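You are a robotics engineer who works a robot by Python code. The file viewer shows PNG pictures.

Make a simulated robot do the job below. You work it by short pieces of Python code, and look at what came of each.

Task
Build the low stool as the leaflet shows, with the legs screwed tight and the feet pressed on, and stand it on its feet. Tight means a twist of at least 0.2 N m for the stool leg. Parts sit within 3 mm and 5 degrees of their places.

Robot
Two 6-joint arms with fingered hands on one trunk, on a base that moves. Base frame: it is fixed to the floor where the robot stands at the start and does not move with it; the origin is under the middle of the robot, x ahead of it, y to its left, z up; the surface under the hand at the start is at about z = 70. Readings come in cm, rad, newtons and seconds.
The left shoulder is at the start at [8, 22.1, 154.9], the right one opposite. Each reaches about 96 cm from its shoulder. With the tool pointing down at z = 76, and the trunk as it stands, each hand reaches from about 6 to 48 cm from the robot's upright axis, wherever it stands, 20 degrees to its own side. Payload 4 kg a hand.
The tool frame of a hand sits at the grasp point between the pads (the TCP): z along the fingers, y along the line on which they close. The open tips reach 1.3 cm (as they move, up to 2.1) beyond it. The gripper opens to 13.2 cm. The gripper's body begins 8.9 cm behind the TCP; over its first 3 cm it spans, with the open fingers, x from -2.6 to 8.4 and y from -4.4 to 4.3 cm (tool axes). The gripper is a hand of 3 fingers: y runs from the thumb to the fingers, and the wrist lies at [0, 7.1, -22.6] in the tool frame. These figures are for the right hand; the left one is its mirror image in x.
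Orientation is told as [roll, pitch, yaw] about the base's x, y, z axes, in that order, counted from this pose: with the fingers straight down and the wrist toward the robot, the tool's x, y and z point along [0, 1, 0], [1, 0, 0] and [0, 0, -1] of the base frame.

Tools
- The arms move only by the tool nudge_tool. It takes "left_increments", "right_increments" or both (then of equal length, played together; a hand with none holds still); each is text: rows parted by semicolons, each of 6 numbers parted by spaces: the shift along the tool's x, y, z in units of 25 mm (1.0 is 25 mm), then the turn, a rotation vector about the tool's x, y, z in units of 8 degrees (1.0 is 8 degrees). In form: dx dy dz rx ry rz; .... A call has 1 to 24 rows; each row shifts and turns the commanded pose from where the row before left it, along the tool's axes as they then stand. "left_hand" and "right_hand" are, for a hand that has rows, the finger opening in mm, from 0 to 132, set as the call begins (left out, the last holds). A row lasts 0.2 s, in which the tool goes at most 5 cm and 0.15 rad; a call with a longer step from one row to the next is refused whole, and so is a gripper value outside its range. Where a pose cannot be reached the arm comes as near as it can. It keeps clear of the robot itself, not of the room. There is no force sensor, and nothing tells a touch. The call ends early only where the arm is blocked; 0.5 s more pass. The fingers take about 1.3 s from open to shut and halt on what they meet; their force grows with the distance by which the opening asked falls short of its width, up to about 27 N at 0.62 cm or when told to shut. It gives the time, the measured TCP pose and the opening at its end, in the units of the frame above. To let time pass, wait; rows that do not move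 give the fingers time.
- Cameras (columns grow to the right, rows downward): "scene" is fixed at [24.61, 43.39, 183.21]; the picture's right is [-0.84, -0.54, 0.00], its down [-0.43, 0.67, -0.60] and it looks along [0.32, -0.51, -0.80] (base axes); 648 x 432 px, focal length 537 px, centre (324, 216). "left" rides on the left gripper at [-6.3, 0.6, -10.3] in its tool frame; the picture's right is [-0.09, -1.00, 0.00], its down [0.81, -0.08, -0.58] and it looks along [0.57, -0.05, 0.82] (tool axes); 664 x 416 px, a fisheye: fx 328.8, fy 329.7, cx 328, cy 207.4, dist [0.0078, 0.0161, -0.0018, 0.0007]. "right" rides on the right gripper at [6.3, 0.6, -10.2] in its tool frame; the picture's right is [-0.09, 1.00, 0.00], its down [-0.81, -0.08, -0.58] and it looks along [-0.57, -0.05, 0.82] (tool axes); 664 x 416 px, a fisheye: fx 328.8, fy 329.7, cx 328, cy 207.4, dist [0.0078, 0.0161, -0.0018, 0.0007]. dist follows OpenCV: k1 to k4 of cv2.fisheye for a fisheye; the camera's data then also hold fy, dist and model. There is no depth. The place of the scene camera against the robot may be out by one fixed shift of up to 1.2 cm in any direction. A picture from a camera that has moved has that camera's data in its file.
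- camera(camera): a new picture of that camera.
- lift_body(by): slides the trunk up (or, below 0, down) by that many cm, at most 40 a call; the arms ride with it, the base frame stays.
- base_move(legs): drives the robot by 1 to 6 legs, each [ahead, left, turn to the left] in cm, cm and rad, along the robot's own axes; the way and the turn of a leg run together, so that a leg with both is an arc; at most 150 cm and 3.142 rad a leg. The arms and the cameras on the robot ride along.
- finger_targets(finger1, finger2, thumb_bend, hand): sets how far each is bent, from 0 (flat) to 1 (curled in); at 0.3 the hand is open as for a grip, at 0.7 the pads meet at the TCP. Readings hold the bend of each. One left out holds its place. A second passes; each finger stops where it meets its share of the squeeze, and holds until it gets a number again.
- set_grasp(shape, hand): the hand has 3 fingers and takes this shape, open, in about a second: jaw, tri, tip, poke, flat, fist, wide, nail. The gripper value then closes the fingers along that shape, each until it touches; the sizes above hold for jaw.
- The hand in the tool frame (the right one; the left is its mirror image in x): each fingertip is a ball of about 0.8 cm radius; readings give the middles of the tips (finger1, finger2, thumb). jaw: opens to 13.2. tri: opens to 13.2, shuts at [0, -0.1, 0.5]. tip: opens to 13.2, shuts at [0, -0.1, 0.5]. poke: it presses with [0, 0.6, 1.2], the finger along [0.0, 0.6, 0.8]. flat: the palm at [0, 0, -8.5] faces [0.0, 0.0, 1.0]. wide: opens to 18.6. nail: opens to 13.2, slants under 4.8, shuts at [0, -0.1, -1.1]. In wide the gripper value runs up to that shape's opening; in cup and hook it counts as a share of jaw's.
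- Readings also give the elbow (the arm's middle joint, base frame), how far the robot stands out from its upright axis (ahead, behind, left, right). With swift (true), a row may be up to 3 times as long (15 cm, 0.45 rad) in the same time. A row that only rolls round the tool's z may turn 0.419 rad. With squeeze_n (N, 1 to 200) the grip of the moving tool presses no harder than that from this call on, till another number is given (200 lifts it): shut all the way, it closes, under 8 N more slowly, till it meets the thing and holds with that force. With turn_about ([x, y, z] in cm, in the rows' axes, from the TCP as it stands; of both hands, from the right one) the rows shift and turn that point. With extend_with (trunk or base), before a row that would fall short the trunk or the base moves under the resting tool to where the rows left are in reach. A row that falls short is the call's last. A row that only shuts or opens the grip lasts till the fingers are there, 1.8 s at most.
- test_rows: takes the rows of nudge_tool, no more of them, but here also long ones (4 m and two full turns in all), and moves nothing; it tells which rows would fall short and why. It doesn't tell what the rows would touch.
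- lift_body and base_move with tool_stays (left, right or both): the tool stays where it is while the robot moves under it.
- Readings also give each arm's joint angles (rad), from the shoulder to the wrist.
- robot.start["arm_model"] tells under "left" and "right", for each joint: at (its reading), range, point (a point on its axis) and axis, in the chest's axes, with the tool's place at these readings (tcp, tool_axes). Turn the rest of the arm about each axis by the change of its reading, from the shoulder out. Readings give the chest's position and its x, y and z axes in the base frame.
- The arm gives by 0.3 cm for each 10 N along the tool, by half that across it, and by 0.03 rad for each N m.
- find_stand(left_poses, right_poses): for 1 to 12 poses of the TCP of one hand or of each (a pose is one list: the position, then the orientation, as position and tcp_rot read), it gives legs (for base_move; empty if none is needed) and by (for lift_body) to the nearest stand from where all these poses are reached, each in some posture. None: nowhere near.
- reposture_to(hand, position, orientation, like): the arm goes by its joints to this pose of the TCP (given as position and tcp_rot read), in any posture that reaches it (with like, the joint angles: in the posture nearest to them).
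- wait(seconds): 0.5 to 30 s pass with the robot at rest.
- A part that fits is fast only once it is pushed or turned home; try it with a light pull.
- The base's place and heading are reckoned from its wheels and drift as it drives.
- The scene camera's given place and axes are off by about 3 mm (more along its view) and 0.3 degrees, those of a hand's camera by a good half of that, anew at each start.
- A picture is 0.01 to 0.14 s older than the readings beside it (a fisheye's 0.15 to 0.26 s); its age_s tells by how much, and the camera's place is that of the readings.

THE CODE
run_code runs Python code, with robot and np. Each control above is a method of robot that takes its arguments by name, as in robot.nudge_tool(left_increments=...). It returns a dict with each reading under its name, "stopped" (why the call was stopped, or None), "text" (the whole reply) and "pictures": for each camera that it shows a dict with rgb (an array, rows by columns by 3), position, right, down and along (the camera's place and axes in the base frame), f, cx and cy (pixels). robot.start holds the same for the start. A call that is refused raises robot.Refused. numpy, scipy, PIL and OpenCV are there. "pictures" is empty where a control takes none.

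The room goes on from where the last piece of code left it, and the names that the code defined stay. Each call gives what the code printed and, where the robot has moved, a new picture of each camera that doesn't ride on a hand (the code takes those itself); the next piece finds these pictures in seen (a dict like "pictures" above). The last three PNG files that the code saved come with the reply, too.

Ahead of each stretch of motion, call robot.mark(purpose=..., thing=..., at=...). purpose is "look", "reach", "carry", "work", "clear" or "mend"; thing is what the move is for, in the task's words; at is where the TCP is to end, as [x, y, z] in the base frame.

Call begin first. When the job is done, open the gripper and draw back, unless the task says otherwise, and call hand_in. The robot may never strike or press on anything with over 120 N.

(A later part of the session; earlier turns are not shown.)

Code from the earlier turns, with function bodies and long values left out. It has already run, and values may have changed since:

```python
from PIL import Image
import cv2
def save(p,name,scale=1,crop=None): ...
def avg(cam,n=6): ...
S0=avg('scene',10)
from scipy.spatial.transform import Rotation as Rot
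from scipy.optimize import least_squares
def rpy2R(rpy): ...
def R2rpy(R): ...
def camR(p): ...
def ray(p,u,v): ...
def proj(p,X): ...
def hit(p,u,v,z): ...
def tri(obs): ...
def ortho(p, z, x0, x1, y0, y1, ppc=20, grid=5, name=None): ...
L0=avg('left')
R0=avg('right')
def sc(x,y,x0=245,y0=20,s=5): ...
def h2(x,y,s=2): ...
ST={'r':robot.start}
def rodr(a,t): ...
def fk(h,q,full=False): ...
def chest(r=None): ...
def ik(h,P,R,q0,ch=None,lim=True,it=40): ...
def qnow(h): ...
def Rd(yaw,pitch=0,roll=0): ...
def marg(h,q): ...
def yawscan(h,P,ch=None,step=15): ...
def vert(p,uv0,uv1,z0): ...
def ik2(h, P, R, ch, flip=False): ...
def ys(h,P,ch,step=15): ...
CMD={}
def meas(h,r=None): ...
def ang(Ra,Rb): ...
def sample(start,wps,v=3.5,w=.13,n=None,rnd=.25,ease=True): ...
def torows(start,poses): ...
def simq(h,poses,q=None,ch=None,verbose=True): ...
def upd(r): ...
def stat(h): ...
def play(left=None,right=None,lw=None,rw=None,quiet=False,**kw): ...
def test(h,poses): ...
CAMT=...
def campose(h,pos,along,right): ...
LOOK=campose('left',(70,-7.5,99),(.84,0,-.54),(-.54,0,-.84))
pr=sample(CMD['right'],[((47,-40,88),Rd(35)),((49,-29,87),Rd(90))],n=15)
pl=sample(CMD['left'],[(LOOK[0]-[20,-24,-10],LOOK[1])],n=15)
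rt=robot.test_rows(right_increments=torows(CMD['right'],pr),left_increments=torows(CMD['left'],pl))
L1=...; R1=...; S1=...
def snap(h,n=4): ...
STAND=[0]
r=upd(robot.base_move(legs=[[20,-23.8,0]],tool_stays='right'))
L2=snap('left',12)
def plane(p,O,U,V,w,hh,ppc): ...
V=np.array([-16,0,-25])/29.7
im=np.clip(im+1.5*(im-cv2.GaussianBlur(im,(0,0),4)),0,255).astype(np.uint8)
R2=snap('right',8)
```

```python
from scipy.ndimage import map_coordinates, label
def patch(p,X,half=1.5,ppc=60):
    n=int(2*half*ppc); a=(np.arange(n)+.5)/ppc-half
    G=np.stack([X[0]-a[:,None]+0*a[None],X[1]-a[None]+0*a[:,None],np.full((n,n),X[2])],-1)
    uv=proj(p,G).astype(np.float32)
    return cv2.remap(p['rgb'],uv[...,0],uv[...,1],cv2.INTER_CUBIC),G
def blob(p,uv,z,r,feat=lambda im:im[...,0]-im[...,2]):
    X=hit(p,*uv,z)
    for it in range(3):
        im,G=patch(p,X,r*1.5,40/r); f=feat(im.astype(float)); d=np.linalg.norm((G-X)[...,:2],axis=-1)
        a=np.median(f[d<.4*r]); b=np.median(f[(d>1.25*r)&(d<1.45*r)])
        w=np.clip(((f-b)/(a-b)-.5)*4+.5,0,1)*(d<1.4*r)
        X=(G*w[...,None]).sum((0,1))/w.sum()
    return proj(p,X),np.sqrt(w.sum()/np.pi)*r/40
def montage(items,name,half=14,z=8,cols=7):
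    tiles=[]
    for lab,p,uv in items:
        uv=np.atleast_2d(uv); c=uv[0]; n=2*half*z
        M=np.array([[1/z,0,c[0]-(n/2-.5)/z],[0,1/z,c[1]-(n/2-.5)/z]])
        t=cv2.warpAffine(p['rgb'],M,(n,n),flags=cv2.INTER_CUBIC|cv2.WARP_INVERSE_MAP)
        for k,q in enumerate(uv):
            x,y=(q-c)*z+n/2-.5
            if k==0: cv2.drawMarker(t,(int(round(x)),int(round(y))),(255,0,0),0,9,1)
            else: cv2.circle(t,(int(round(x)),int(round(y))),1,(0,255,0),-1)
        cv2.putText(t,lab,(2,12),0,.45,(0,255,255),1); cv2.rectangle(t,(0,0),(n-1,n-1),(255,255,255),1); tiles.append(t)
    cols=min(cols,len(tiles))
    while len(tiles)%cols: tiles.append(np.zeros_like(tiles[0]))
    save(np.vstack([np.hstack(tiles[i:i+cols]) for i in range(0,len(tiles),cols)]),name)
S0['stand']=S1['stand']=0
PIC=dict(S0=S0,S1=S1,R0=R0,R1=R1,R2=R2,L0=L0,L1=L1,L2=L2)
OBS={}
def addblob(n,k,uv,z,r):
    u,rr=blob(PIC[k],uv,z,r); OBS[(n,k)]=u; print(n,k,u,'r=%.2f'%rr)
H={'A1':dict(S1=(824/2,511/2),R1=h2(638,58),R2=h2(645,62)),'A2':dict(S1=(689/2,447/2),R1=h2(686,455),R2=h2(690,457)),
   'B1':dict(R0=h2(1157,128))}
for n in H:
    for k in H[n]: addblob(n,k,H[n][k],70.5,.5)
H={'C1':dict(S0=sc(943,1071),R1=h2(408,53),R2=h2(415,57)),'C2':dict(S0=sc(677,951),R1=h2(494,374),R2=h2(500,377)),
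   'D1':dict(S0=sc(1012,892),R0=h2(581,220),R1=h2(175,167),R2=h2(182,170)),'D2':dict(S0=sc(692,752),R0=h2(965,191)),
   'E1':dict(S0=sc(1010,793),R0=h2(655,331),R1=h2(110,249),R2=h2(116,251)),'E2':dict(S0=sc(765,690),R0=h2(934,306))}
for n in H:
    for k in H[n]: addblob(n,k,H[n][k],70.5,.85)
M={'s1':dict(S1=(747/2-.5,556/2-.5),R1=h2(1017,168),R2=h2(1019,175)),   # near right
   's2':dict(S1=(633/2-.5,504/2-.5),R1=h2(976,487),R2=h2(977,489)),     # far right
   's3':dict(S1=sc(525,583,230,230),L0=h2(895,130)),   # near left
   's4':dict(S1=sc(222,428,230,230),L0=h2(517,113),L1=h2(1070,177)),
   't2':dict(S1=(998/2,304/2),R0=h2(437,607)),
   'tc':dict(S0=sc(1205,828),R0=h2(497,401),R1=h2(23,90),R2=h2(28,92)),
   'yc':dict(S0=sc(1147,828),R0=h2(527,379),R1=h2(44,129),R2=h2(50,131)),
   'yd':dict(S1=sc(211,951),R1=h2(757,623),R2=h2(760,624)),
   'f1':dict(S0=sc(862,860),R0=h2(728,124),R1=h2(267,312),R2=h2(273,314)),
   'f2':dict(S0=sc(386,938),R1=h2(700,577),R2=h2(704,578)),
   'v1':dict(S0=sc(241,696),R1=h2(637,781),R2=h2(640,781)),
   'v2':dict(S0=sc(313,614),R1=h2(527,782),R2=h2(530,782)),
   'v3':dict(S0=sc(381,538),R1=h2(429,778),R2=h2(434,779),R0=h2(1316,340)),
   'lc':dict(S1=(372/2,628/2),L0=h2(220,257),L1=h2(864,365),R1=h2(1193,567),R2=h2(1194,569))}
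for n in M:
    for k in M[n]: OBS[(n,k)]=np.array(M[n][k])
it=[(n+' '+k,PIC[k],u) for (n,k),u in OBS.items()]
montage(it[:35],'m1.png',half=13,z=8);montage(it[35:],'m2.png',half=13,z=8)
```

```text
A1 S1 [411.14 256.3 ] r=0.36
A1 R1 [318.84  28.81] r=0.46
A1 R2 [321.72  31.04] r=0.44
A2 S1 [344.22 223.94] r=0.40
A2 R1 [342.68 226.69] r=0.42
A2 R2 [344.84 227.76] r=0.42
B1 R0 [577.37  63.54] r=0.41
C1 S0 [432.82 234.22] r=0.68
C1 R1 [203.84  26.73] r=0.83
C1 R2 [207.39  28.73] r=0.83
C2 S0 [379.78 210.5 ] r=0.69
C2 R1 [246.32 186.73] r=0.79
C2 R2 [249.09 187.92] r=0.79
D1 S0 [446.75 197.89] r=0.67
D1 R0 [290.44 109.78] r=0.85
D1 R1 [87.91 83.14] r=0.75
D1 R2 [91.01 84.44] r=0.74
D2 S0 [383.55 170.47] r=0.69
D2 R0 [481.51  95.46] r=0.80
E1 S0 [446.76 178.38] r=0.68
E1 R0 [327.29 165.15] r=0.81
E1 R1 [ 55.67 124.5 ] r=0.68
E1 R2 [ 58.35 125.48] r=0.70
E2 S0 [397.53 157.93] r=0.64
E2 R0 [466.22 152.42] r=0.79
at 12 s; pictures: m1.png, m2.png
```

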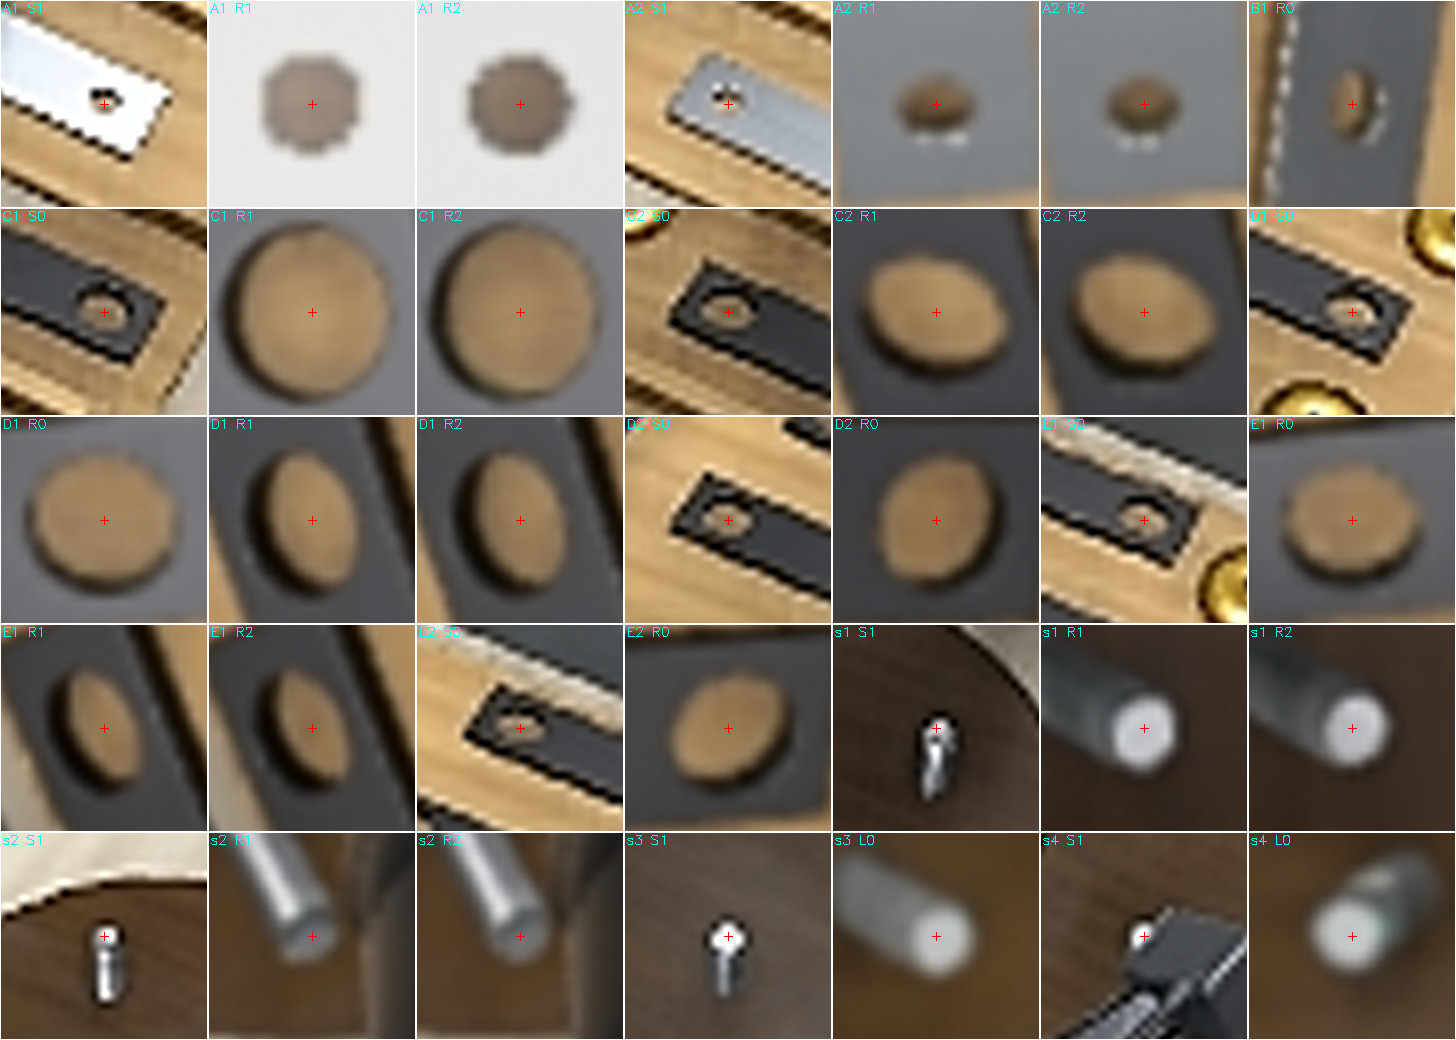

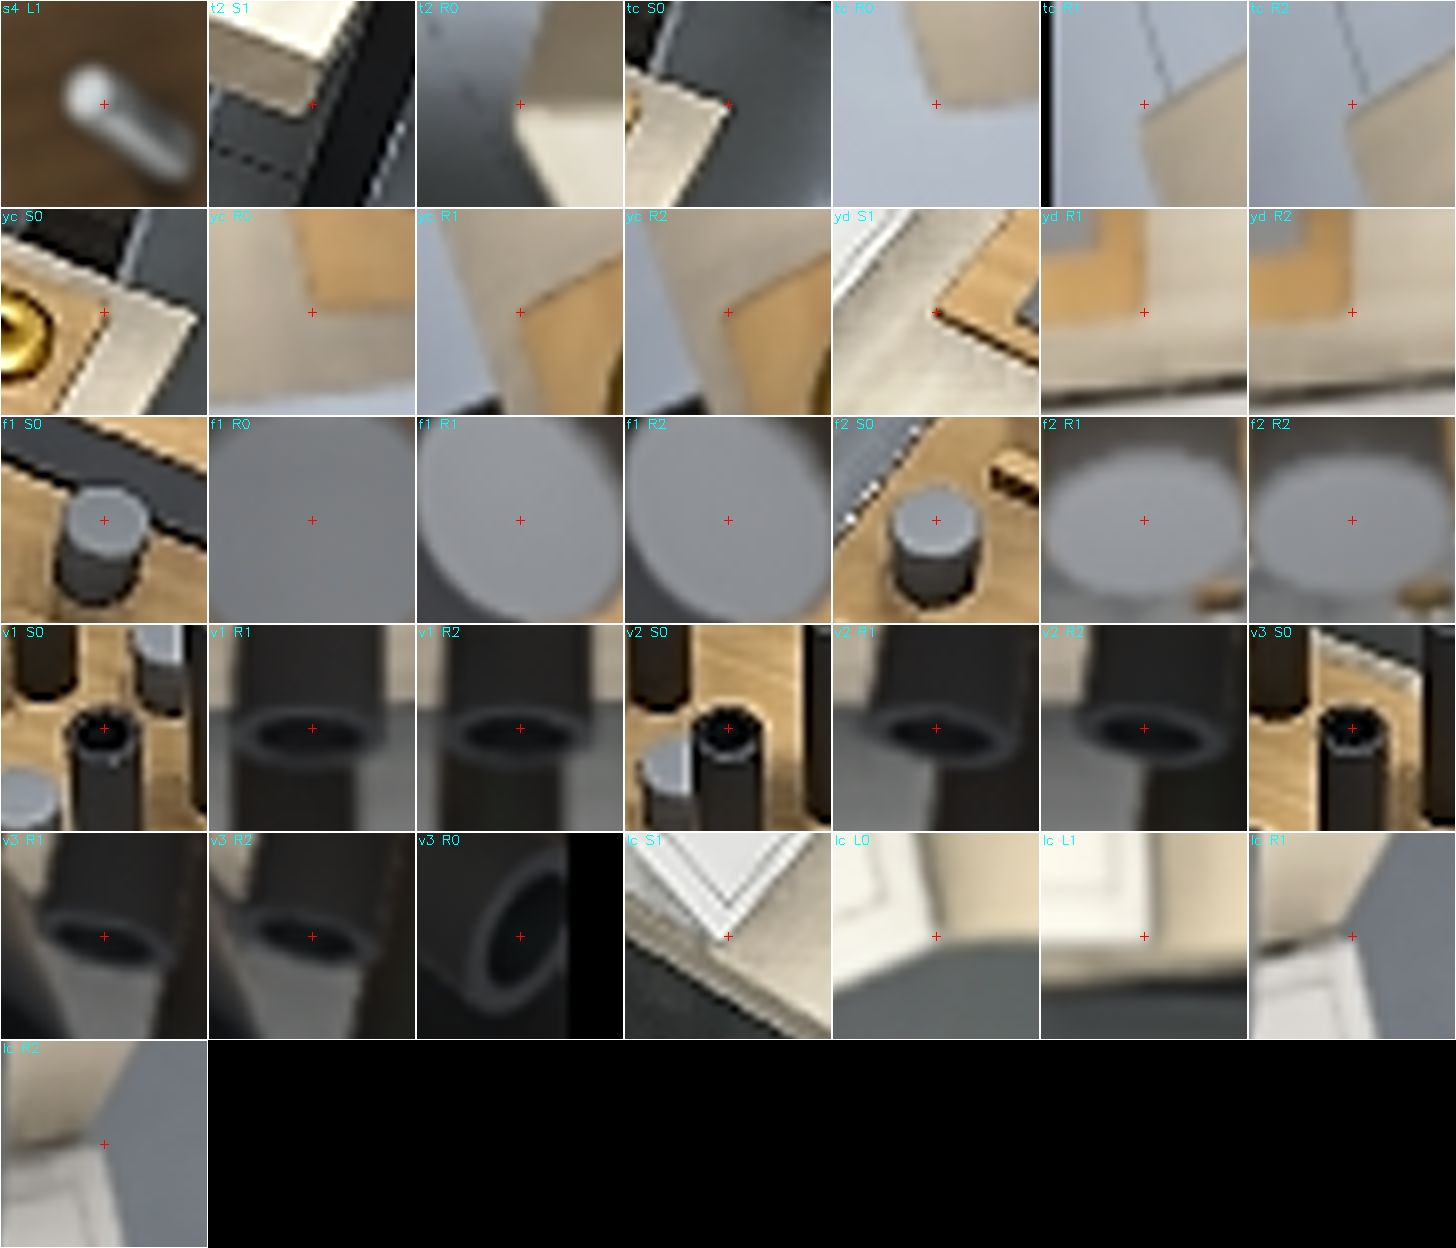

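```python
OBS[('s4','S0')]=OBS.pop(('s4','S1'))
def corr(d,z=8):
    for key,v in d.items(): n,k=key.split(); OBS[(n,k)]=OBS[(n,k)]+np.array(v)/z
corr({'s1 R1':(-1,5),'s1 R2':(4,1),'s2 R1':(-3,-1),'s2 R2':(-1,-2),'s3 L0':(6,5),'s4 L0':(-3,-1),'s4 L1':(-14,-7),'s1 S1':(2,4),'s2 S1':(1,1),'s3 S1':(0,2),'s4 S0':(0,2),
't2 S1':(10,-43),'t2 R0':(-7,10),'tc S0':(0,1),'tc R0':(3,8),'tc R1':(-6,20),'tc R2':(-7,18),'yc S0':(4,5),'yc R0':(-2,-2),'yc R1':(-1,3),'yc R2':(-4,3),'yd S1':(-2,-1),'yd R1':(0,2),'yd R2':(0,1),
'f1 S0':(4,2),'f1 R1':(3,-8),'f1 R2':(-1,-10),'f2 S0':(-1,1),'f2 R1':(0,3),'f2 R2':(-2,3),'v1 S0':(-1,4),'v1 R1':(-3,8),'v1 R2':(0,7),'v2 S0':(-1,4),'v2 R1':(8,6),'v2 R2':(10,6),'v3 S0':(-1,1),'v3 R1':(2,7),'v3 R2':(-3,3),'v3 R0':(4,-8),
'lc S1':(-2,5),'lc L0':(3,5),'lc L1':(6,6),'lc R1':(-5,0),'lc R2':(-2,3)})
addblob('f1','R0',OBS[('f1','R0')],74,1.4)
CAL={'scene':np.zeros(6),'left':np.zeros(6),'right':np.zeros(6),'st':{0:np.zeros(3)},'pic':{}}
CUR=[1]
def cal(p,C=None,k=None):
    C=C or CAL; q=dict(p); h=p.get('hand','scene'); d=C[h]; M=camR(p); pos=np.array(p['position'],float)
    pos=pos+M.T@d[:3]; M=(M.T@Rot.from_rotvec(d[3:]).as_matrix()).T
    if k is not None and k in C['pic']:
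        e=C['pic'][k]; pos=pos+e[:3]; M=M@Rot.from_rotvec(e[3:]).as_matrix().T
    if h!='scene' and p['stand']!=CUR[0]:
        s=C['st'][p['stand']]; Z=rodr(np.array([0,0,1.]),s[2]); o=np.array([55,-25,0]); pos=Z@(pos-o)+o+[s[0],s[1],0]; M=M@Z.T
    q['position']=pos;q['right'],q['down'],q['along']=M; return q
PT={}; PRI={}
def BA(extra=None,verbose=True):
    names=sorted({n for n,k in OBS}); names=[n for n in names if sum(1 for a,b in OBS if a==n)>=2 or n in PRI]
    obs=[(n,k) for n,k in OBS if n in names]; ks=sorted({k for n,k in obs}); hk=[k for k in ks if 'hand' in PIC[k]]; sts=[s for s in CAL['st'] if s!=CUR[0]]
    for n in names:
        if n not in PT: PT[n]=tri([(cal(PIC[k]),*OBS[(a,k)]) for a,k in obs if a==n])[0] if n not in PRI else np.array(PRI[n][0],float)
    x0=np.r_[CAL['scene'],CAL['left'],CAL['right'],np.ravel([CAL['st'][s] for s in sts]),np.ravel([CAL['pic'].get(k,np.zeros(6)) for k in hk]),np.ravel([PT[n] for n in names])]
    sg=np.r_[[.8]*3,[.006]*3,([.15]*3+[.003]*3)*2,[1,1,.01]*len(sts),([.025]*3+[.001]*3)*len(hk)]; n0=len(sg)
    byk={k:[i for i,(n,kk) in enumerate(obs) if kk==k] for k in ks}; pi=np.array([names.index(n) for n,k in obs]); U=np.array([OBS[o] for o in obs])
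    def un(x):
        C={'scene':x[:6],'left':x[6:12],'right':x[12:18],'st':{s:x[18+3*i:21+3*i] for i,s in enumerate(sts)}}; o=18+3*len(sts)
        C['pic']={k:x[o+6*i:o+6*i+6] for i,k in enumerate(hk)}; return C,x[n0:].reshape(-1,3)
    def f(x,raw=False):
        C,X=un(x); r=np.zeros((len(obs),2))
        for k,ii in byk.items(): r[ii]=proj(cal(PIC[k],C,k),X[pi[ii]])-U[ii]
        if raw: return r
        D=dict(zip(names,X)); ex=[(D[n]-PRI[n][0])/PRI[n][1] for n in PRI if n in D]
        r=r/.4; r=r/(1+(r**2).sum(1,keepdims=True)/9)**.25
        return np.r_[r.ravel(),x[:n0]/sg,np.ravel(ex),extra(D) if extra else []]
    s=least_squares(f,x0,x_scale=np.r_[sg,np.ones(len(x0)-n0)*.2]); C,X=un(s.x); CAL.update(C); PT.update(zip(names,X)); r=f(s.x,True)
    sd=np.sqrt(np.diag(np.linalg.inv(s.jac.T@s.jac)))
    if verbose:
        print('rms',np.sqrt((r**2).mean()).round(2),'big',[(o,rr.round(1).tolist()) for o,rr in zip(obs,r) if np.linalg.norm(rr)>1])
        for i,h in enumerate(('scene','left','right')): print(h,C[h][:3],np.degrees(C[h][3:]),'sd',sd[6*i:6*i+3],np.degrees(sd[6*i+3:6*i+6]))
        print({s_:(v[:2],np.degrees(v[2])) for s_,v in C['st'].items()})
        for i,n in enumerate(names): print(n,X[i],sd[n0+3*i:n0+3*i+3])
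def ex(D):
    z=[D[n][2] for n in ('C1','C2','D1','D2','E1','E2')]; zs=[D[n][2] for n in ('s1','s2','s3','s4')]
    return np.r_[np.diff(z)/.03,np.diff(zs)/.03,(D['A1'][2]-D['A2'][2])/.03]
BA(ex)
for a,b in ('A1','A2'),('C1','C2'),('D1','D2'),('E1','E2'),('s1','s2'),('s3','s4'),('s1','s3'),('s2','s4'),('s1','s4'),('s2','s3'): print(a,b,np.linalg.norm(PT[a]-PT[b]).round(2))
```

```text
f1 R0 [363.13  61.55] r=1.53
rms 4.46 big [(('v3', 'S0'), [-7.6, -4.8]), (('v3', 'R0'), [21.5, -47.3])]
scene [0.64 0.17 0.07] [ 0.13  0.06 -0.02] sd [0.38 0.4  0.4 ] [0.17 0.16 0.13]
left [ 0.09 -0.03 -0.35] [-0.03 -0.06  0.13] sd [0.1  0.12 0.07] [0.15 0.14 0.12]
right [-0.    0.08 -0.08] [-0.08  0.11  0.03] sd [0.08 0.09 0.09] [0.12 0.11 0.11]
{0: (array([ 0.13, -0.54]), np.float64(-0.13608166204334526))}
A1 [ 44.65 -29.68  71.03] [0.06 0.07 0.18]
A2 [ 63.79 -29.28  71.03] [0.14 0.09 0.17]
C1 [ 43.01 -38.52  71.27] [0.06 0.07 0.18]
C2 [ 57.94 -38.01  71.27] [0.11 0.08 0.17]
D1 [ 44.94 -51.26  71.28] [0.07 0.09 0.17]
D2 [ 63.93 -50.79  71.28] [0.13 0.11 0.17]
E1 [ 47.88 -57.59  71.28] [0.09 0.12 0.18]
E2 [ 62.87 -57.12  71.28] [0.14 0.13 0.18]
f1 [ 51.83 -46.71  74.07] [0.09 0.08 0.17]
f2 [ 70.58 -29.08  73.52] [0.17 0.1  0.17]
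lc [81.24 12.26 70.61] [0.2  0.17 0.15]
s1 [ 48.37 -16.47  75.9 ] [0.08 0.09 0.11]
s2 [ 63.37 -15.62  75.89] [0.12 0.11 0.11]
s3 [47.11  2.6  75.91] [0.12 0.14 0.11]
s4 [62.18  3.5  75.91] [0.12 0.14 0.11]
t2 [ 38.01 -62.6   84.81] [0.13 0.2  0.19]
tc [ 38.1  -62.11  69.91] [0.09 0.17 0.21]
v1 [ 82.66 -33.93  80.31] [0.21 0.12 0.15]
v2 [ 82.83 -40.96  80.27] [0.22 0.14 0.16]
v3 [ 86.76 -49.9   78.69] [0.78 0.39 0.38]
yc [ 40.53 -59.95  70.93] [0.08 0.16 0.21]
yd [ 79.35 -25.46  70.56] [0.2  0.11 0.18]
A1 A2 19.15
C1 C2 14.94
D1 D2 19.0
E1 E2 14.99
s1 s2 15.03
s3 s4 15.1
s1 s3 19.11
s2 s4 19.16
s1 s4 24.28
s2 s3 24.42
at 12 s; pictures: none, as the robot has not moved
```

```python
OBS[('v4','R0')]=OBS.pop(('v3','R0')); OBS[('v4','S0')]=np.array(sc(446,464)); PT.pop('v3')
BA(ex,verbose=False); print({n:PT[n] for n in ('A1','A2','v1','v2','v3','v4','t2')},CAL['right'])
CMD['left']=(CMD['left'][0]+[19.8,-24.55,0],CMD['left'][1]); CMD['right']=(CMD['right'][0]+[-.25,-.65,0],CMD['right'][1])
def chz(z): c,C=chest(); return np.array([c[0],c[1],z]),C
def ys(h,P,ch,step=10):
    o=''
    for y in range(-180,181,step):
        q,e=ik2(h,P,Rd(y),ch); m=marg(h,q)
        o+=('|' if y%90==0 else '')+('x' if e>.1 else '#' if m.min()>.02 else str(int(np.argmin(m))))
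    return o
TG=[(47.7,-7,74),(62.8,-6,74),(47.7,-7,82),(54,-29.5,70.5),(76,-37.5,70.5),(76,-53,71),(63.5,-41,71),(43.8,-46,71),(43.3,-57,71),(47,2.6,75),(62.2,3.5,75),(48.4,-16.5,75),(63.4,-15.6,75)]
for P in TG: print(str(P).ljust(18),*[ys('right',P,chz(z))+'  ' for z in (150,143,136)])
def jpath(h,goal,qg=None,n=None,ch=None,v=3.5,w=.13,start=None,q0=None):
    start=start or CMD[h]; c,C=ch or chest(); q0=qnow(h) if q0 is None else q0
    if qg is None: qg,e=ik2(h,*goal,(c,C))
    def F(q): p,R=fk(h,q); return c+C@p,C@R
    a=F(q0);b=F(qg); w_=[]
    for t in np.linspace(0,1,41)[1:]:
        p,R=F(q0+t*(qg-q0)); p=p+(1-t)*(start[0]-a[0])+t*(goal[0]-b[0])
        R=Rot.from_rotvec((1-t)*Rot.from_matrix(start[1]@a[1].T).as_rotvec()+t*Rot.from_matrix(goal[1]@b[1].T).as_rotvec()).as_matrix()@R; w_.append((p,R))
    return sample(start,w_,n=n,v=v,w=w,rnd=0)
def tilt(R,axis,deg): return R@Rot.from_rotvec(np.radians(deg)*np.array(axis,float)).as_matrix()
for yaw in (180,170,160):
    R=tilt(Rd(yaw),[0,1,0],42); P=np.array([55,19,88.]); cp=P+R@CAMT['left'][0]; print(yaw,cp,R[:,2])
    for z in (158,150,140):
        q,e=ik2('left',P,R,chz(z)); print('  ',z,q,round(e,2),marg('left',q).min().round(2))
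```

```text
{'A1': array([ 44.68, -29.58,  71.15]), 'A2': array([ 63.76, -29.19,  71.15]), 'v1': array([ 82.58, -33.81,  80.37]), 'v2': array([ 82.74, -40.82,  80.34]), 'v3': array([ 82.91, -47.87,  80.37]), 'v4': array([ 83.03, -54.86,  80.42]), 't2': array([ 38.08, -62.57,  84.85])} [ 0.13  0.14 -0.08 -0.    0.    0.  ]
(47.7, -7, 74)     |######5##|#########|#xxxxxxxx|xxx######|#   |######5##|#########|#########|#########|#   |######5##|#########|#44444444|444######|#  
(62.8, -6, 74)     |x####5###|#xxxxxxxx|xxxxxxxxx|xxxxxxxxx|x   |#####5###|#######xx|xxxxxxxxx|xxxx#####|#   |#####5###|#########|#####x###|#########|#  
(47.7, -7, 82)     |######5##|#########|#########|#########|#   |######5##|#########|#44444444|4444#####|#   |######55#|########4|444444444|444444###|#  
(54, -29.5, 70.5)  |###5#####|#########|#########|#########|#   |###5#####|#########|###44####|#########|#   |###5#####|#######44|444444444|#########|#  
(76, -37.5, 70.5)  |#5####xxx|xxxxxxxxx|xxxxxxxxx|xxxxxx###|#   |#5#######|####xxxxx|xxxxxxxx#|#########|#   |#5#######|#########|#########|#########|#  
(76, -53, 71)      |#####xxxx|xxxxxxxxx|xxxxxxxxx|xxx#####5|#   |#########|###xxxxxx|xxxxxx###|########5|#   |#########|#########|#########|########5|#  
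(63.5, -41, 71)    |#5#######|#########|#########|#########|#   |#5#######|#########|#########|#########|#   |#5#######|#####4444|4444444##|#########|#  
(43.8, -46, 71)    |5########|#########|#########|#########|5   |5########|########4|44#######|#########|5   |5########|####44444|444444###|#########|5  
(43.3, -57, 71)    |#########|#########|#########|#########|#   |#########|####4444#|#########|#########|#   |#########|444444444|444######|#########|#  
(47, 2.6, 75)      |x######5#|#####xxxx|xxxxxxxxx|xxxxxxxxx|x   |#######5#|#########|#xxxxxxxx|xxxxx####|#   |#######5#|#########|######444|#########|#  
(62.2, 3.5, 75)    |xxxxxxxxx|xxxxxxxxx|xxxxxxxxx|xxxxxxxxx|x   |x########|##xxxxxxx|xxxxxxxxx|xxxxxxxxx|x   |#####55##|######xxx|xxxxxxxxx|xxxxxx###|#  
(48.4, -16.5, 75)  |#########|#########|#########|#########|#   |######5##|#########|##4444444|4########|#   |#####55##|########4|444444444|4444#####|#  
(63.4, -15.6, 75)  |####5####|######xxx|xxxxxxxxx|xxx######|#   |####5####|#########|#########|#########|#   |####5####|########4|444444444|4########|#  
180 [54.49 30.6  91.53] [-0.   -0.67 -0.74]
   158 [ 1.07  0.22  0.93  0.95 -1.46  2.08] 0.0 0.55
   150 [ 1.07  0.12  1.32  0.95 -1.63  2.31] 0.01 0.38
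   140 [ 1.06  0.09  1.64  0.98 -1.8   2.56] 0.0 0.21
170 [56.51 30.51 91.53] [-0.12 -0.66 -0.74]
   158 [ 1.02  0.3   0.81  0.9  -1.53  1.98] 0.0 0.47
   150 [ 1.02  0.18  1.23  0.92 -1.72  2.22] 0.0 0.29
   140 [ 1.02  0.15  1.57  0.98 -1.9   2.48] 0.0 0.11
160 [58.49 30.07 91.53] [-0.23 -0.63 -0.74]
   158 [ 0.97  0.39  0.68  0.85 -1.59  1.87] 0.0 0.42
   150 [ 0.97  0.24  1.15  0.88 -1.81  2.13] 0.0 0.2
   140 [ 0.97  0.2   1.5   0.96 -1.99  2.38] 0.0 0.01
at 12 s; pictures: none, as the robot has not moved
```

```python
robot.mark(purpose='reach',thing='first steel bar',at=[54.2,-29.4,77])
r=upd(robot.set_grasp(shape='nail',hand='right')); print(r['right_width'],r['right_fingertips'],r['right_bend'])
Rl=tilt(Rd(180),[0,1,0],42); Pl=np.array([55,20,103.])
qg,e=ik2('left',Pl,Rl,chest()); print(qg,e)
pl=jpath('left',(Pl,Rl),qg); simq('left',pl)
print(np.array([p for p,R in pl])[::3])
pr=sample(CMD['right'],[((54.2,-29.4,91),Rd(91.2))],n=8); simq('right',pr)
test('left',pl);test('right',pr)
```

```text
13.2 [[1.18, 7.38, 0.52], [-1.2, 7.41, 0.51], [-0.06, -7.46, 0.41]] [0.3, 0.3, 0.3]
[ 1.08  0.11  1.62  0.98 -1.81  2.55] 0.009462153092102441
left 32 rows; err 0.01 margin (0.201, 'row', 31, 'joint', 4) max dq 0.11 q [ 1.08  0.11  1.62  0.98 -1.81  2.55]
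[[ 80.29  -7.93 102.51]
 [ 81.18  -2.02 102.15]
 [ 80.72   3.9  101.37]
 [ 78.94   9.36 100.32]
 [ 76.04  13.95  99.18]
 [ 72.35  17.4   98.21]
 [ 68.27  19.61  97.64]
 [ 64.22  20.66  97.68]
 [ 60.55  20.81  98.49]
 [ 57.52  20.45 100.16]
 [ 55.23  20.03 102.66]]
right 8 rows; err 0.00 margin (-0.001, 'row', 7, 'joint', 4) max dq 0.03 q [-0.74 -0.06  1.63 -0.56 -2.01 -0.98]
every row is in reach
left fingertips at the last pose, as now bent (base frame): [[56.8, 26.6, 96.4], [55.2, 24.8, 96.7], [67.2, 16.0, 98.7]]
every row is in reach
right fingertips at the last pose, as now bent (base frame): [[52.9, -22.0, 90.5], [55.3, -21.9, 90.5], [54.4, -36.9, 90.6]]
at 13 s; pictures: scene
```

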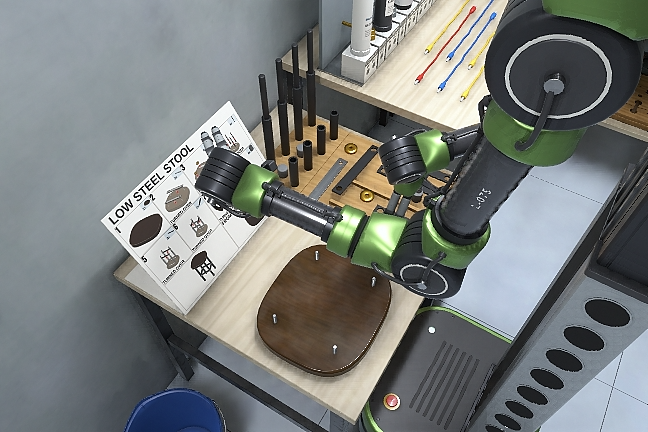

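```python
pl=jpath('left',(Pl,Rl),qg,w=.145,v=4.5); print(len(pl))
pr=sample(CMD['right'],[((54.2,-29.4,89.5),Rd(91.2))],n=8)
r=play(left=pl,right=pr,rw=42)
print(r['right_fingertips'],r['right_bend'])
R3=snap('right');PIC['R3']=R3
def lift(by,stay=None):
    z0=ST['r']['chest position'][2]
    r=upd(robot.lift_body(by=by,tool_stays=stay) if stay else robot.lift_body(by=by)); dz=r['chest position'][2]-z0
    for h in ('left','right'):
        if stay not in (h,'both'): CMD[h]=(CMD[h][0]+[0,0,by],CMD[h][1])
        stat(h)
    return r
r=lift(-13)
R4=snap('right');PIC['R4']=R4; L3=snap('left');PIC['L3']=L3
save(R3,'r0.png',2);save(R4,'r.png',2);save(L3,'l.png',2)
```

```text
28
left t=20.0 [ 54.54  20.15 102.93] [ 42.11   0.23 179.97] w 13.18 | meas-cmd [-0.46  0.15 -0.07] [-0.11 -0.23 -0.03] chest [20.06, -24.35, 154.93]
right t=20.0 [ 54.22 -29.2   89.53] [ 0.11 -0.23 90.87] w 4.13 | meas-cmd [0.02 0.2  0.03] [ 0.23  0.12 -0.33] chest [20.06, -24.35, 154.93]
[[1.2, 2.95, -1.08], [-1.13, 2.89, -1.1], [0.01, -3.06, -1.23]] [0.61, 0.61, 0.48]
left t=22.1 [54.58 20.1  89.89] [ 42.11   0.23 179.97] w 13.18 | meas-cmd [-0.42  0.1  -0.11] [-0.11 -0.23 -0.03] chest [20.09, -24.29, 142.08]
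right t=22.1 [ 54.18 -29.35  76.56] [ 0.11 -0.23 90.87] w 4.13 | meas-cmd [-0.02  0.05  0.06] [ 0.23  0.12 -0.33] chest [20.09, -24.29, 142.08]
at 22 s; pictures: scene, r0.png, r.png, l.png
```

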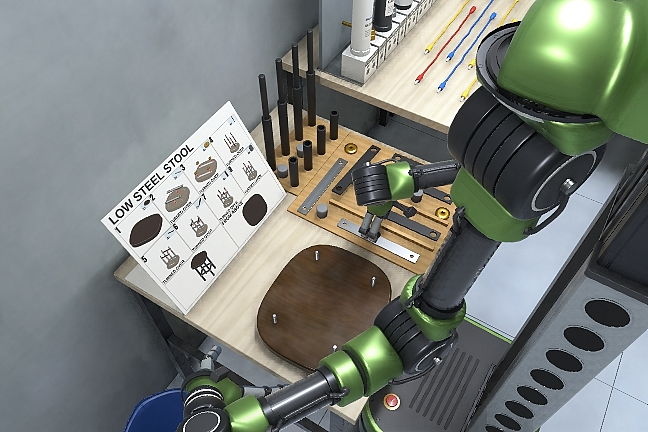

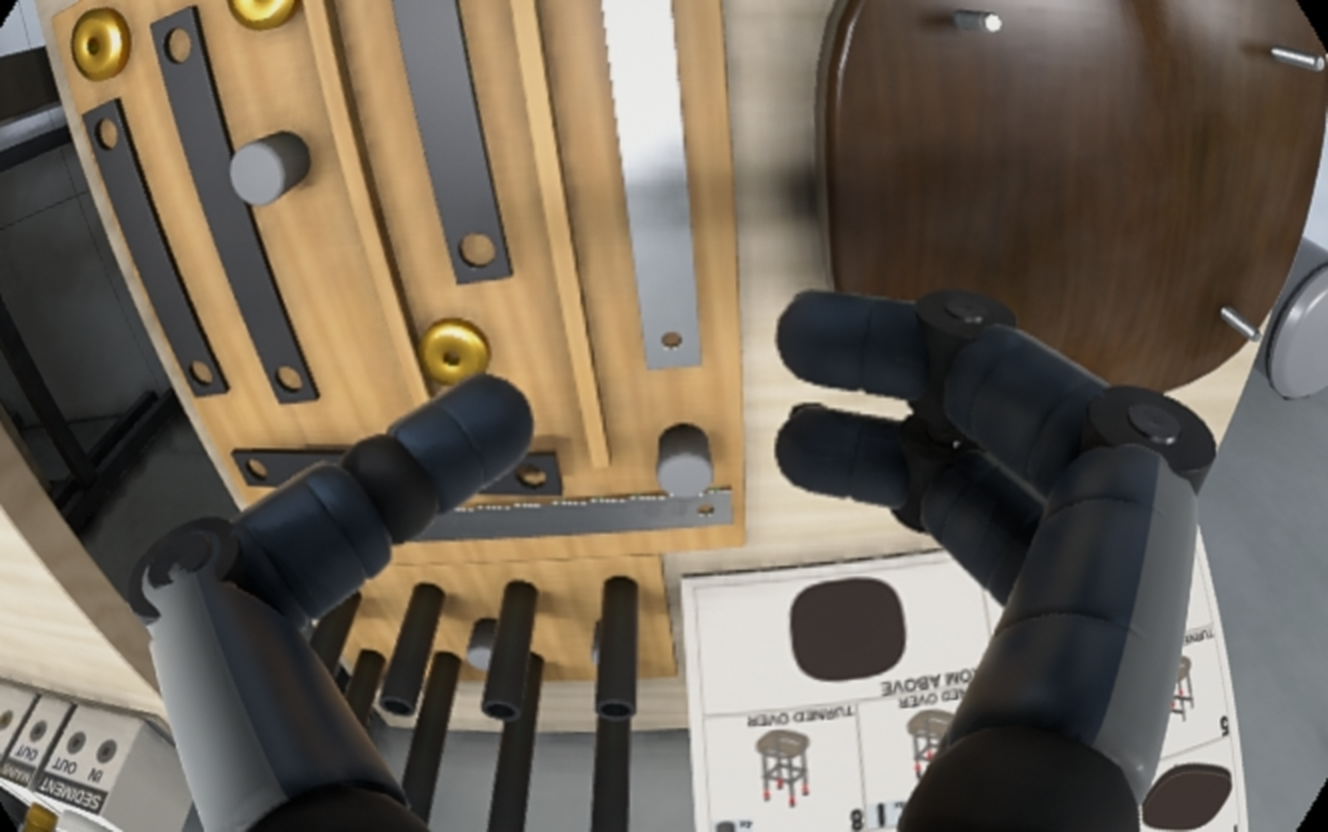

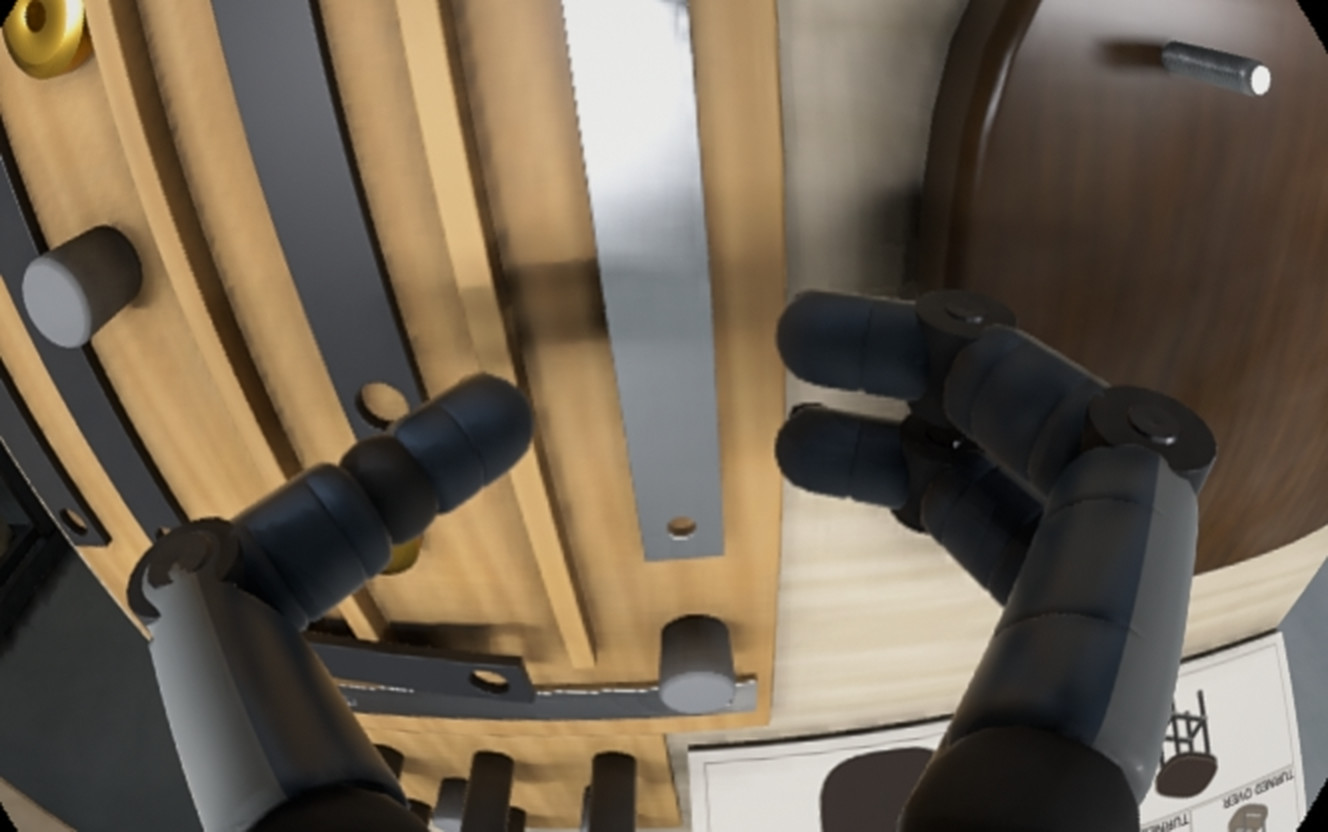

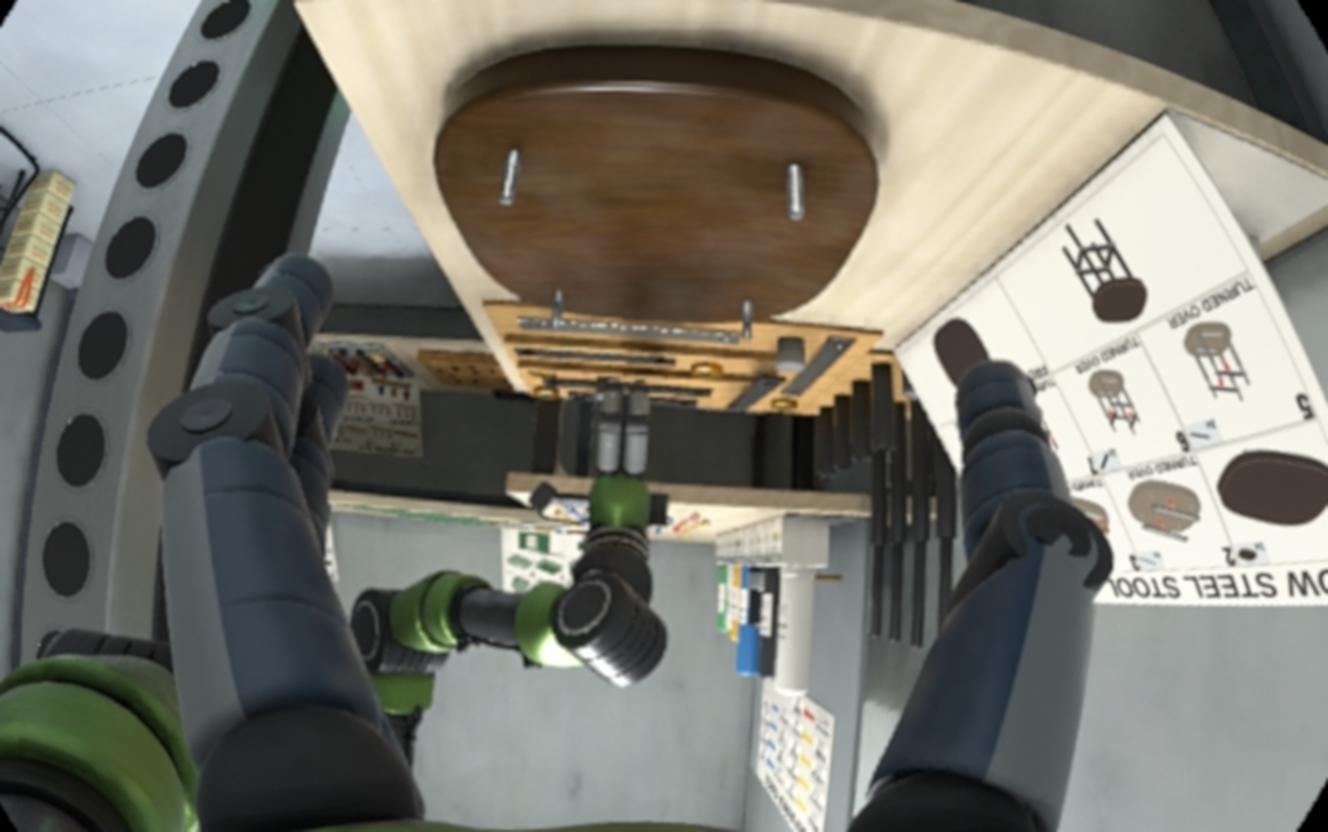

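```python
def pj(n,k): return proj(cal(PIC[k],k=k),PT[n] if isinstance(n,str) else n)
new=[]
for k,ns in (('R3',['A2','C2','D1','D2','E1','E2']),('R4',['A2','E2'])):
    for n in ns: addblob(n,k,pj(n,k),71.1,.5 if n[0]=='A' else .85); new.append((n,k))
for n,k,u in [('B2','R3',h2(705,510)),('B2','R2',h2(722,597)),('F2','R3',h2(531,475)),('F2','R4',h2(490,680)),('F2','R2',h2(557,575)),('F1','R3',h2(256,467))]:
    addblob(n,k,u,71.1 if n!='F2' else 72.6,.5 if n[0]=='B' else .85); new.append((n,k))
for k,ns in (('R3',['s1','s3','s4','f1','f2','v1','v2','v3','yd']),('R4',['s1','f1','f2','yd','lc']),('L3',['s1','s2','s3','s4','lc'])):
    for n in ns: OBS[(n,k)]=pj(n,k); new.append((n,k))
montage([(n+' '+k,PIC[k],OBS[(n,k)]) for n,k in new],'m1.png',half=17,z=6)
```

```text
A2 R3 [335.53 169.48] r=0.41
C2 R3 [238.55 124.27] r=0.80
D1 R3 [89.38 22.04] r=0.74
D2 R3 [144.51 188.45] r=0.70
E1 R3 [53.98 66.38] r=0.68
E2 R3 [100.55 185.53] r=0.68
A2 R4 [340.43 262.41] r=0.41
E2 R4 [ 37.74 259.13] r=0.51
B2 R3 [352.21 253.81] r=0.37
B2 R2 [360.7  298.04] r=0.42
F2 R3 [266.15 238.02] r=0.60
F2 R4 [244.66 338.26] r=0.52
F2 R2 [277.79 287.24] r=0.66
F1 R3 [128.26 233.39] r=0.62
at 22 s; pictures: m1.png
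```

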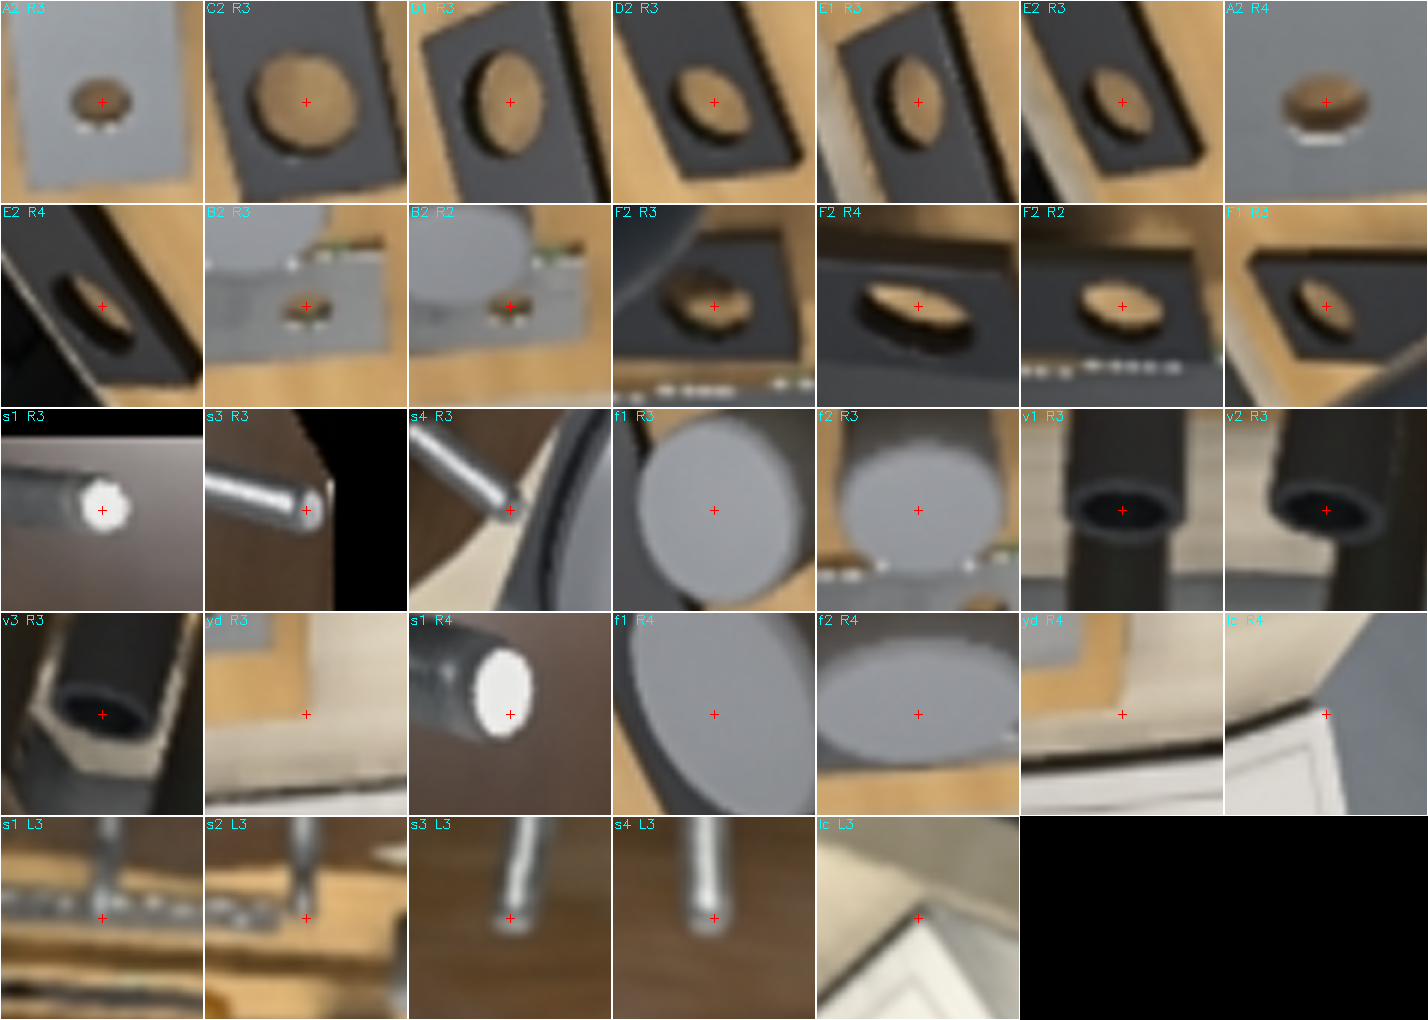

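```python
corr({'s1 R3':(3,-4),'s3 R3':(4,0),'f1 R3':(2,2),'f2 R3':(3,0),'v1 R3':(2,0),'v3 R3':(1,0),'yd R3':(4,-2),'s1 R4':(-7,-21),'f2 R4':(4,-12),'yd R4':(-2,-9),'lc R4':(-4,-9),'s1 L3':(0,-3),'s2 L3':(-3,-4),'s3 L3':(3,4),'s4 L3':(-4,3),'lc L3':(2,-4)},6)
OBS.pop(('f1','R4'));OBS.pop(('F2','R3'))
addblob('F1','S0',sc(645,648),71.3,.85)
PRI['B1']=(np.array([76,-47,71.1]),np.array([5,5,.1]));PRI['B2']=(np.array([76,-28,71.1]),np.array([5,5,.1]))
def ex(D):
    z=[D[n][2] for n in ('C1','C2','D1','D2','E1','E2')]; zs=[D[n][2] for n in ('s1','s2','s3','s4')]
    d=lambda a,b:np.linalg.norm(D[a]-D[b]); L=d('s1','s3');W=d('s1','s2')
    return np.r_[np.diff(z)/.04,np.diff(zs)/.03,(D['A1'][2]-D['A2'][2])/.03,np.array([d('s2','s4')-L,d('A1','A2')-L,d('D1','D2')-L,d('s3','s4')-W,d('C1','C2')-W,d('E1','E2')-W,d('s1','s4')-d('s2','s3')])/.02]
BA(ex)
def dists():
    print([(a+b,float(np.linalg.norm(PT[a]-PT[b]).round(2))) for a,b in (('s1','s2'),('s3','s4'),('s1','s3'),('s2','s4'))])
dists(); print({k:(v[:3].round(2).tolist(),np.degrees(v[3:]).round(2).tolist()) for k,v in CAL['pic'].items()})
ortho(cal(R4,k='R4'),PT['A2'][2],47,67,-38,-22,50,grid=1,name='o.png')
```

```text
F1 S0 [373.25 149.63] r=0.61
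rms 0.21 big [(('yc', 'S0'), [0.4, -1.0])]
scene [0.31 0.12 0.25] [ 0.1  0.2 -0.1] sd [0.31 0.33 0.21] [0.14 0.13 0.09]
left [ 0.07 -0.11 -0.37] [-0.21  0.    0.09] sd [0.07 0.08 0.06] [0.11 0.09 0.08]
right [ 0.14  0.16 -0.12] [-0.03  0.02 -0.03] sd [0.06 0.06 0.07] [0.08 0.08 0.07]
{0: (array([ 0.11, -0.56]), np.float64(-0.1792703795391783))}
A1 [ 44.64 -29.59  71.18] [0.05 0.05 0.1 ]
A2 [ 63.69 -29.18  71.18] [0.06 0.05 0.1 ]
B1 [ 75.83 -46.88  71.1 ] [0.14 0.08 0.1 ]
B2 [ 75.32 -27.88  71.11] [0.14 0.07 0.1 ]
C1 [ 43.02 -38.49  71.2 ] [0.05 0.06 0.11]
C2 [ 58.02 -37.96  71.2 ] [0.05 0.06 0.1 ]
D1 [ 44.96 -51.34  71.19] [0.06 0.06 0.1 ]
D2 [ 64.   -50.91  71.18] [0.07 0.07 0.1 ]
E1 [ 47.92 -57.73  71.17] [0.07 0.07 0.1 ]
E2 [ 62.93 -57.27  71.15] [0.07 0.08 0.1 ]
F1 [ 70.4  -56.52  71.11] [0.3  0.4  0.42]
F2 [ 70.6  -37.4   72.64] [0.28 0.12 0.22]
f1 [ 51.92 -46.8   73.93] [0.06 0.06 0.11]
f2 [ 70.5  -28.96  73.62] [0.1  0.06 0.11]
lc [81.21 12.28 70.57] [0.08 0.06 0.08]
s1 [ 48.33 -16.44  76.  ] [0.04 0.05 0.07]
s2 [ 63.31 -15.53  75.99] [0.04 0.05 0.07]
s3 [47.16  2.57 76.01] [0.04 0.05 0.07]
s4 [62.14  3.48 76.  ] [0.04 0.05 0.07]
t2 [ 38.06 -62.61  84.89] [0.11 0.18 0.16]
tc [ 38.09 -62.16  69.93] [0.08 0.14 0.16]
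v1 [ 82.55 -33.8   80.38] [0.15 0.08 0.11]
v2 [ 82.72 -40.83  80.36] [0.17 0.1  0.12]
v3 [ 82.88 -47.86  80.39] [0.18 0.12 0.13]
v4 [ 83.   -54.84  80.43] [0.2  0.13 0.16]
yc [ 40.52 -60.02  70.92] [0.07 0.13 0.15]
yd [ 79.2  -25.38  70.67] [0.13 0.07 0.12]
[('s1s2', 15.01), ('s3s4', 15.01), ('s1s3', 19.04), ('s2s4', 19.05)]
{'L0': ([0.0, -0.01, -0.0], [-0.03, -0.02, -0.0]), 'L1': ([-0.0, 0.01, -0.0], [0.03, 0.02, 0.02]), 'L3': ([0.0, 0.01, 0.0], [-0.02, -0.0, -0.0]), 'R0': ([0.0, -0.01, -0.01], [-0.0, -0.0, 0.01]), 'R1': ([-0.0, 0.01, -0.04], [0.09, 0.02, -0.01]), 'R2': ([-0.02, 0.0, 0.02], [-0.07, 0.04, 0.02]), 'R3': ([-0.01, -0.01, -0.01], [-0.02, 0.04, -0.02]), 'R4': ([0.03, 0.0, 0.05], [-0.0, -0.1, 0.0])}
at 22 s; pictures: o.png
```

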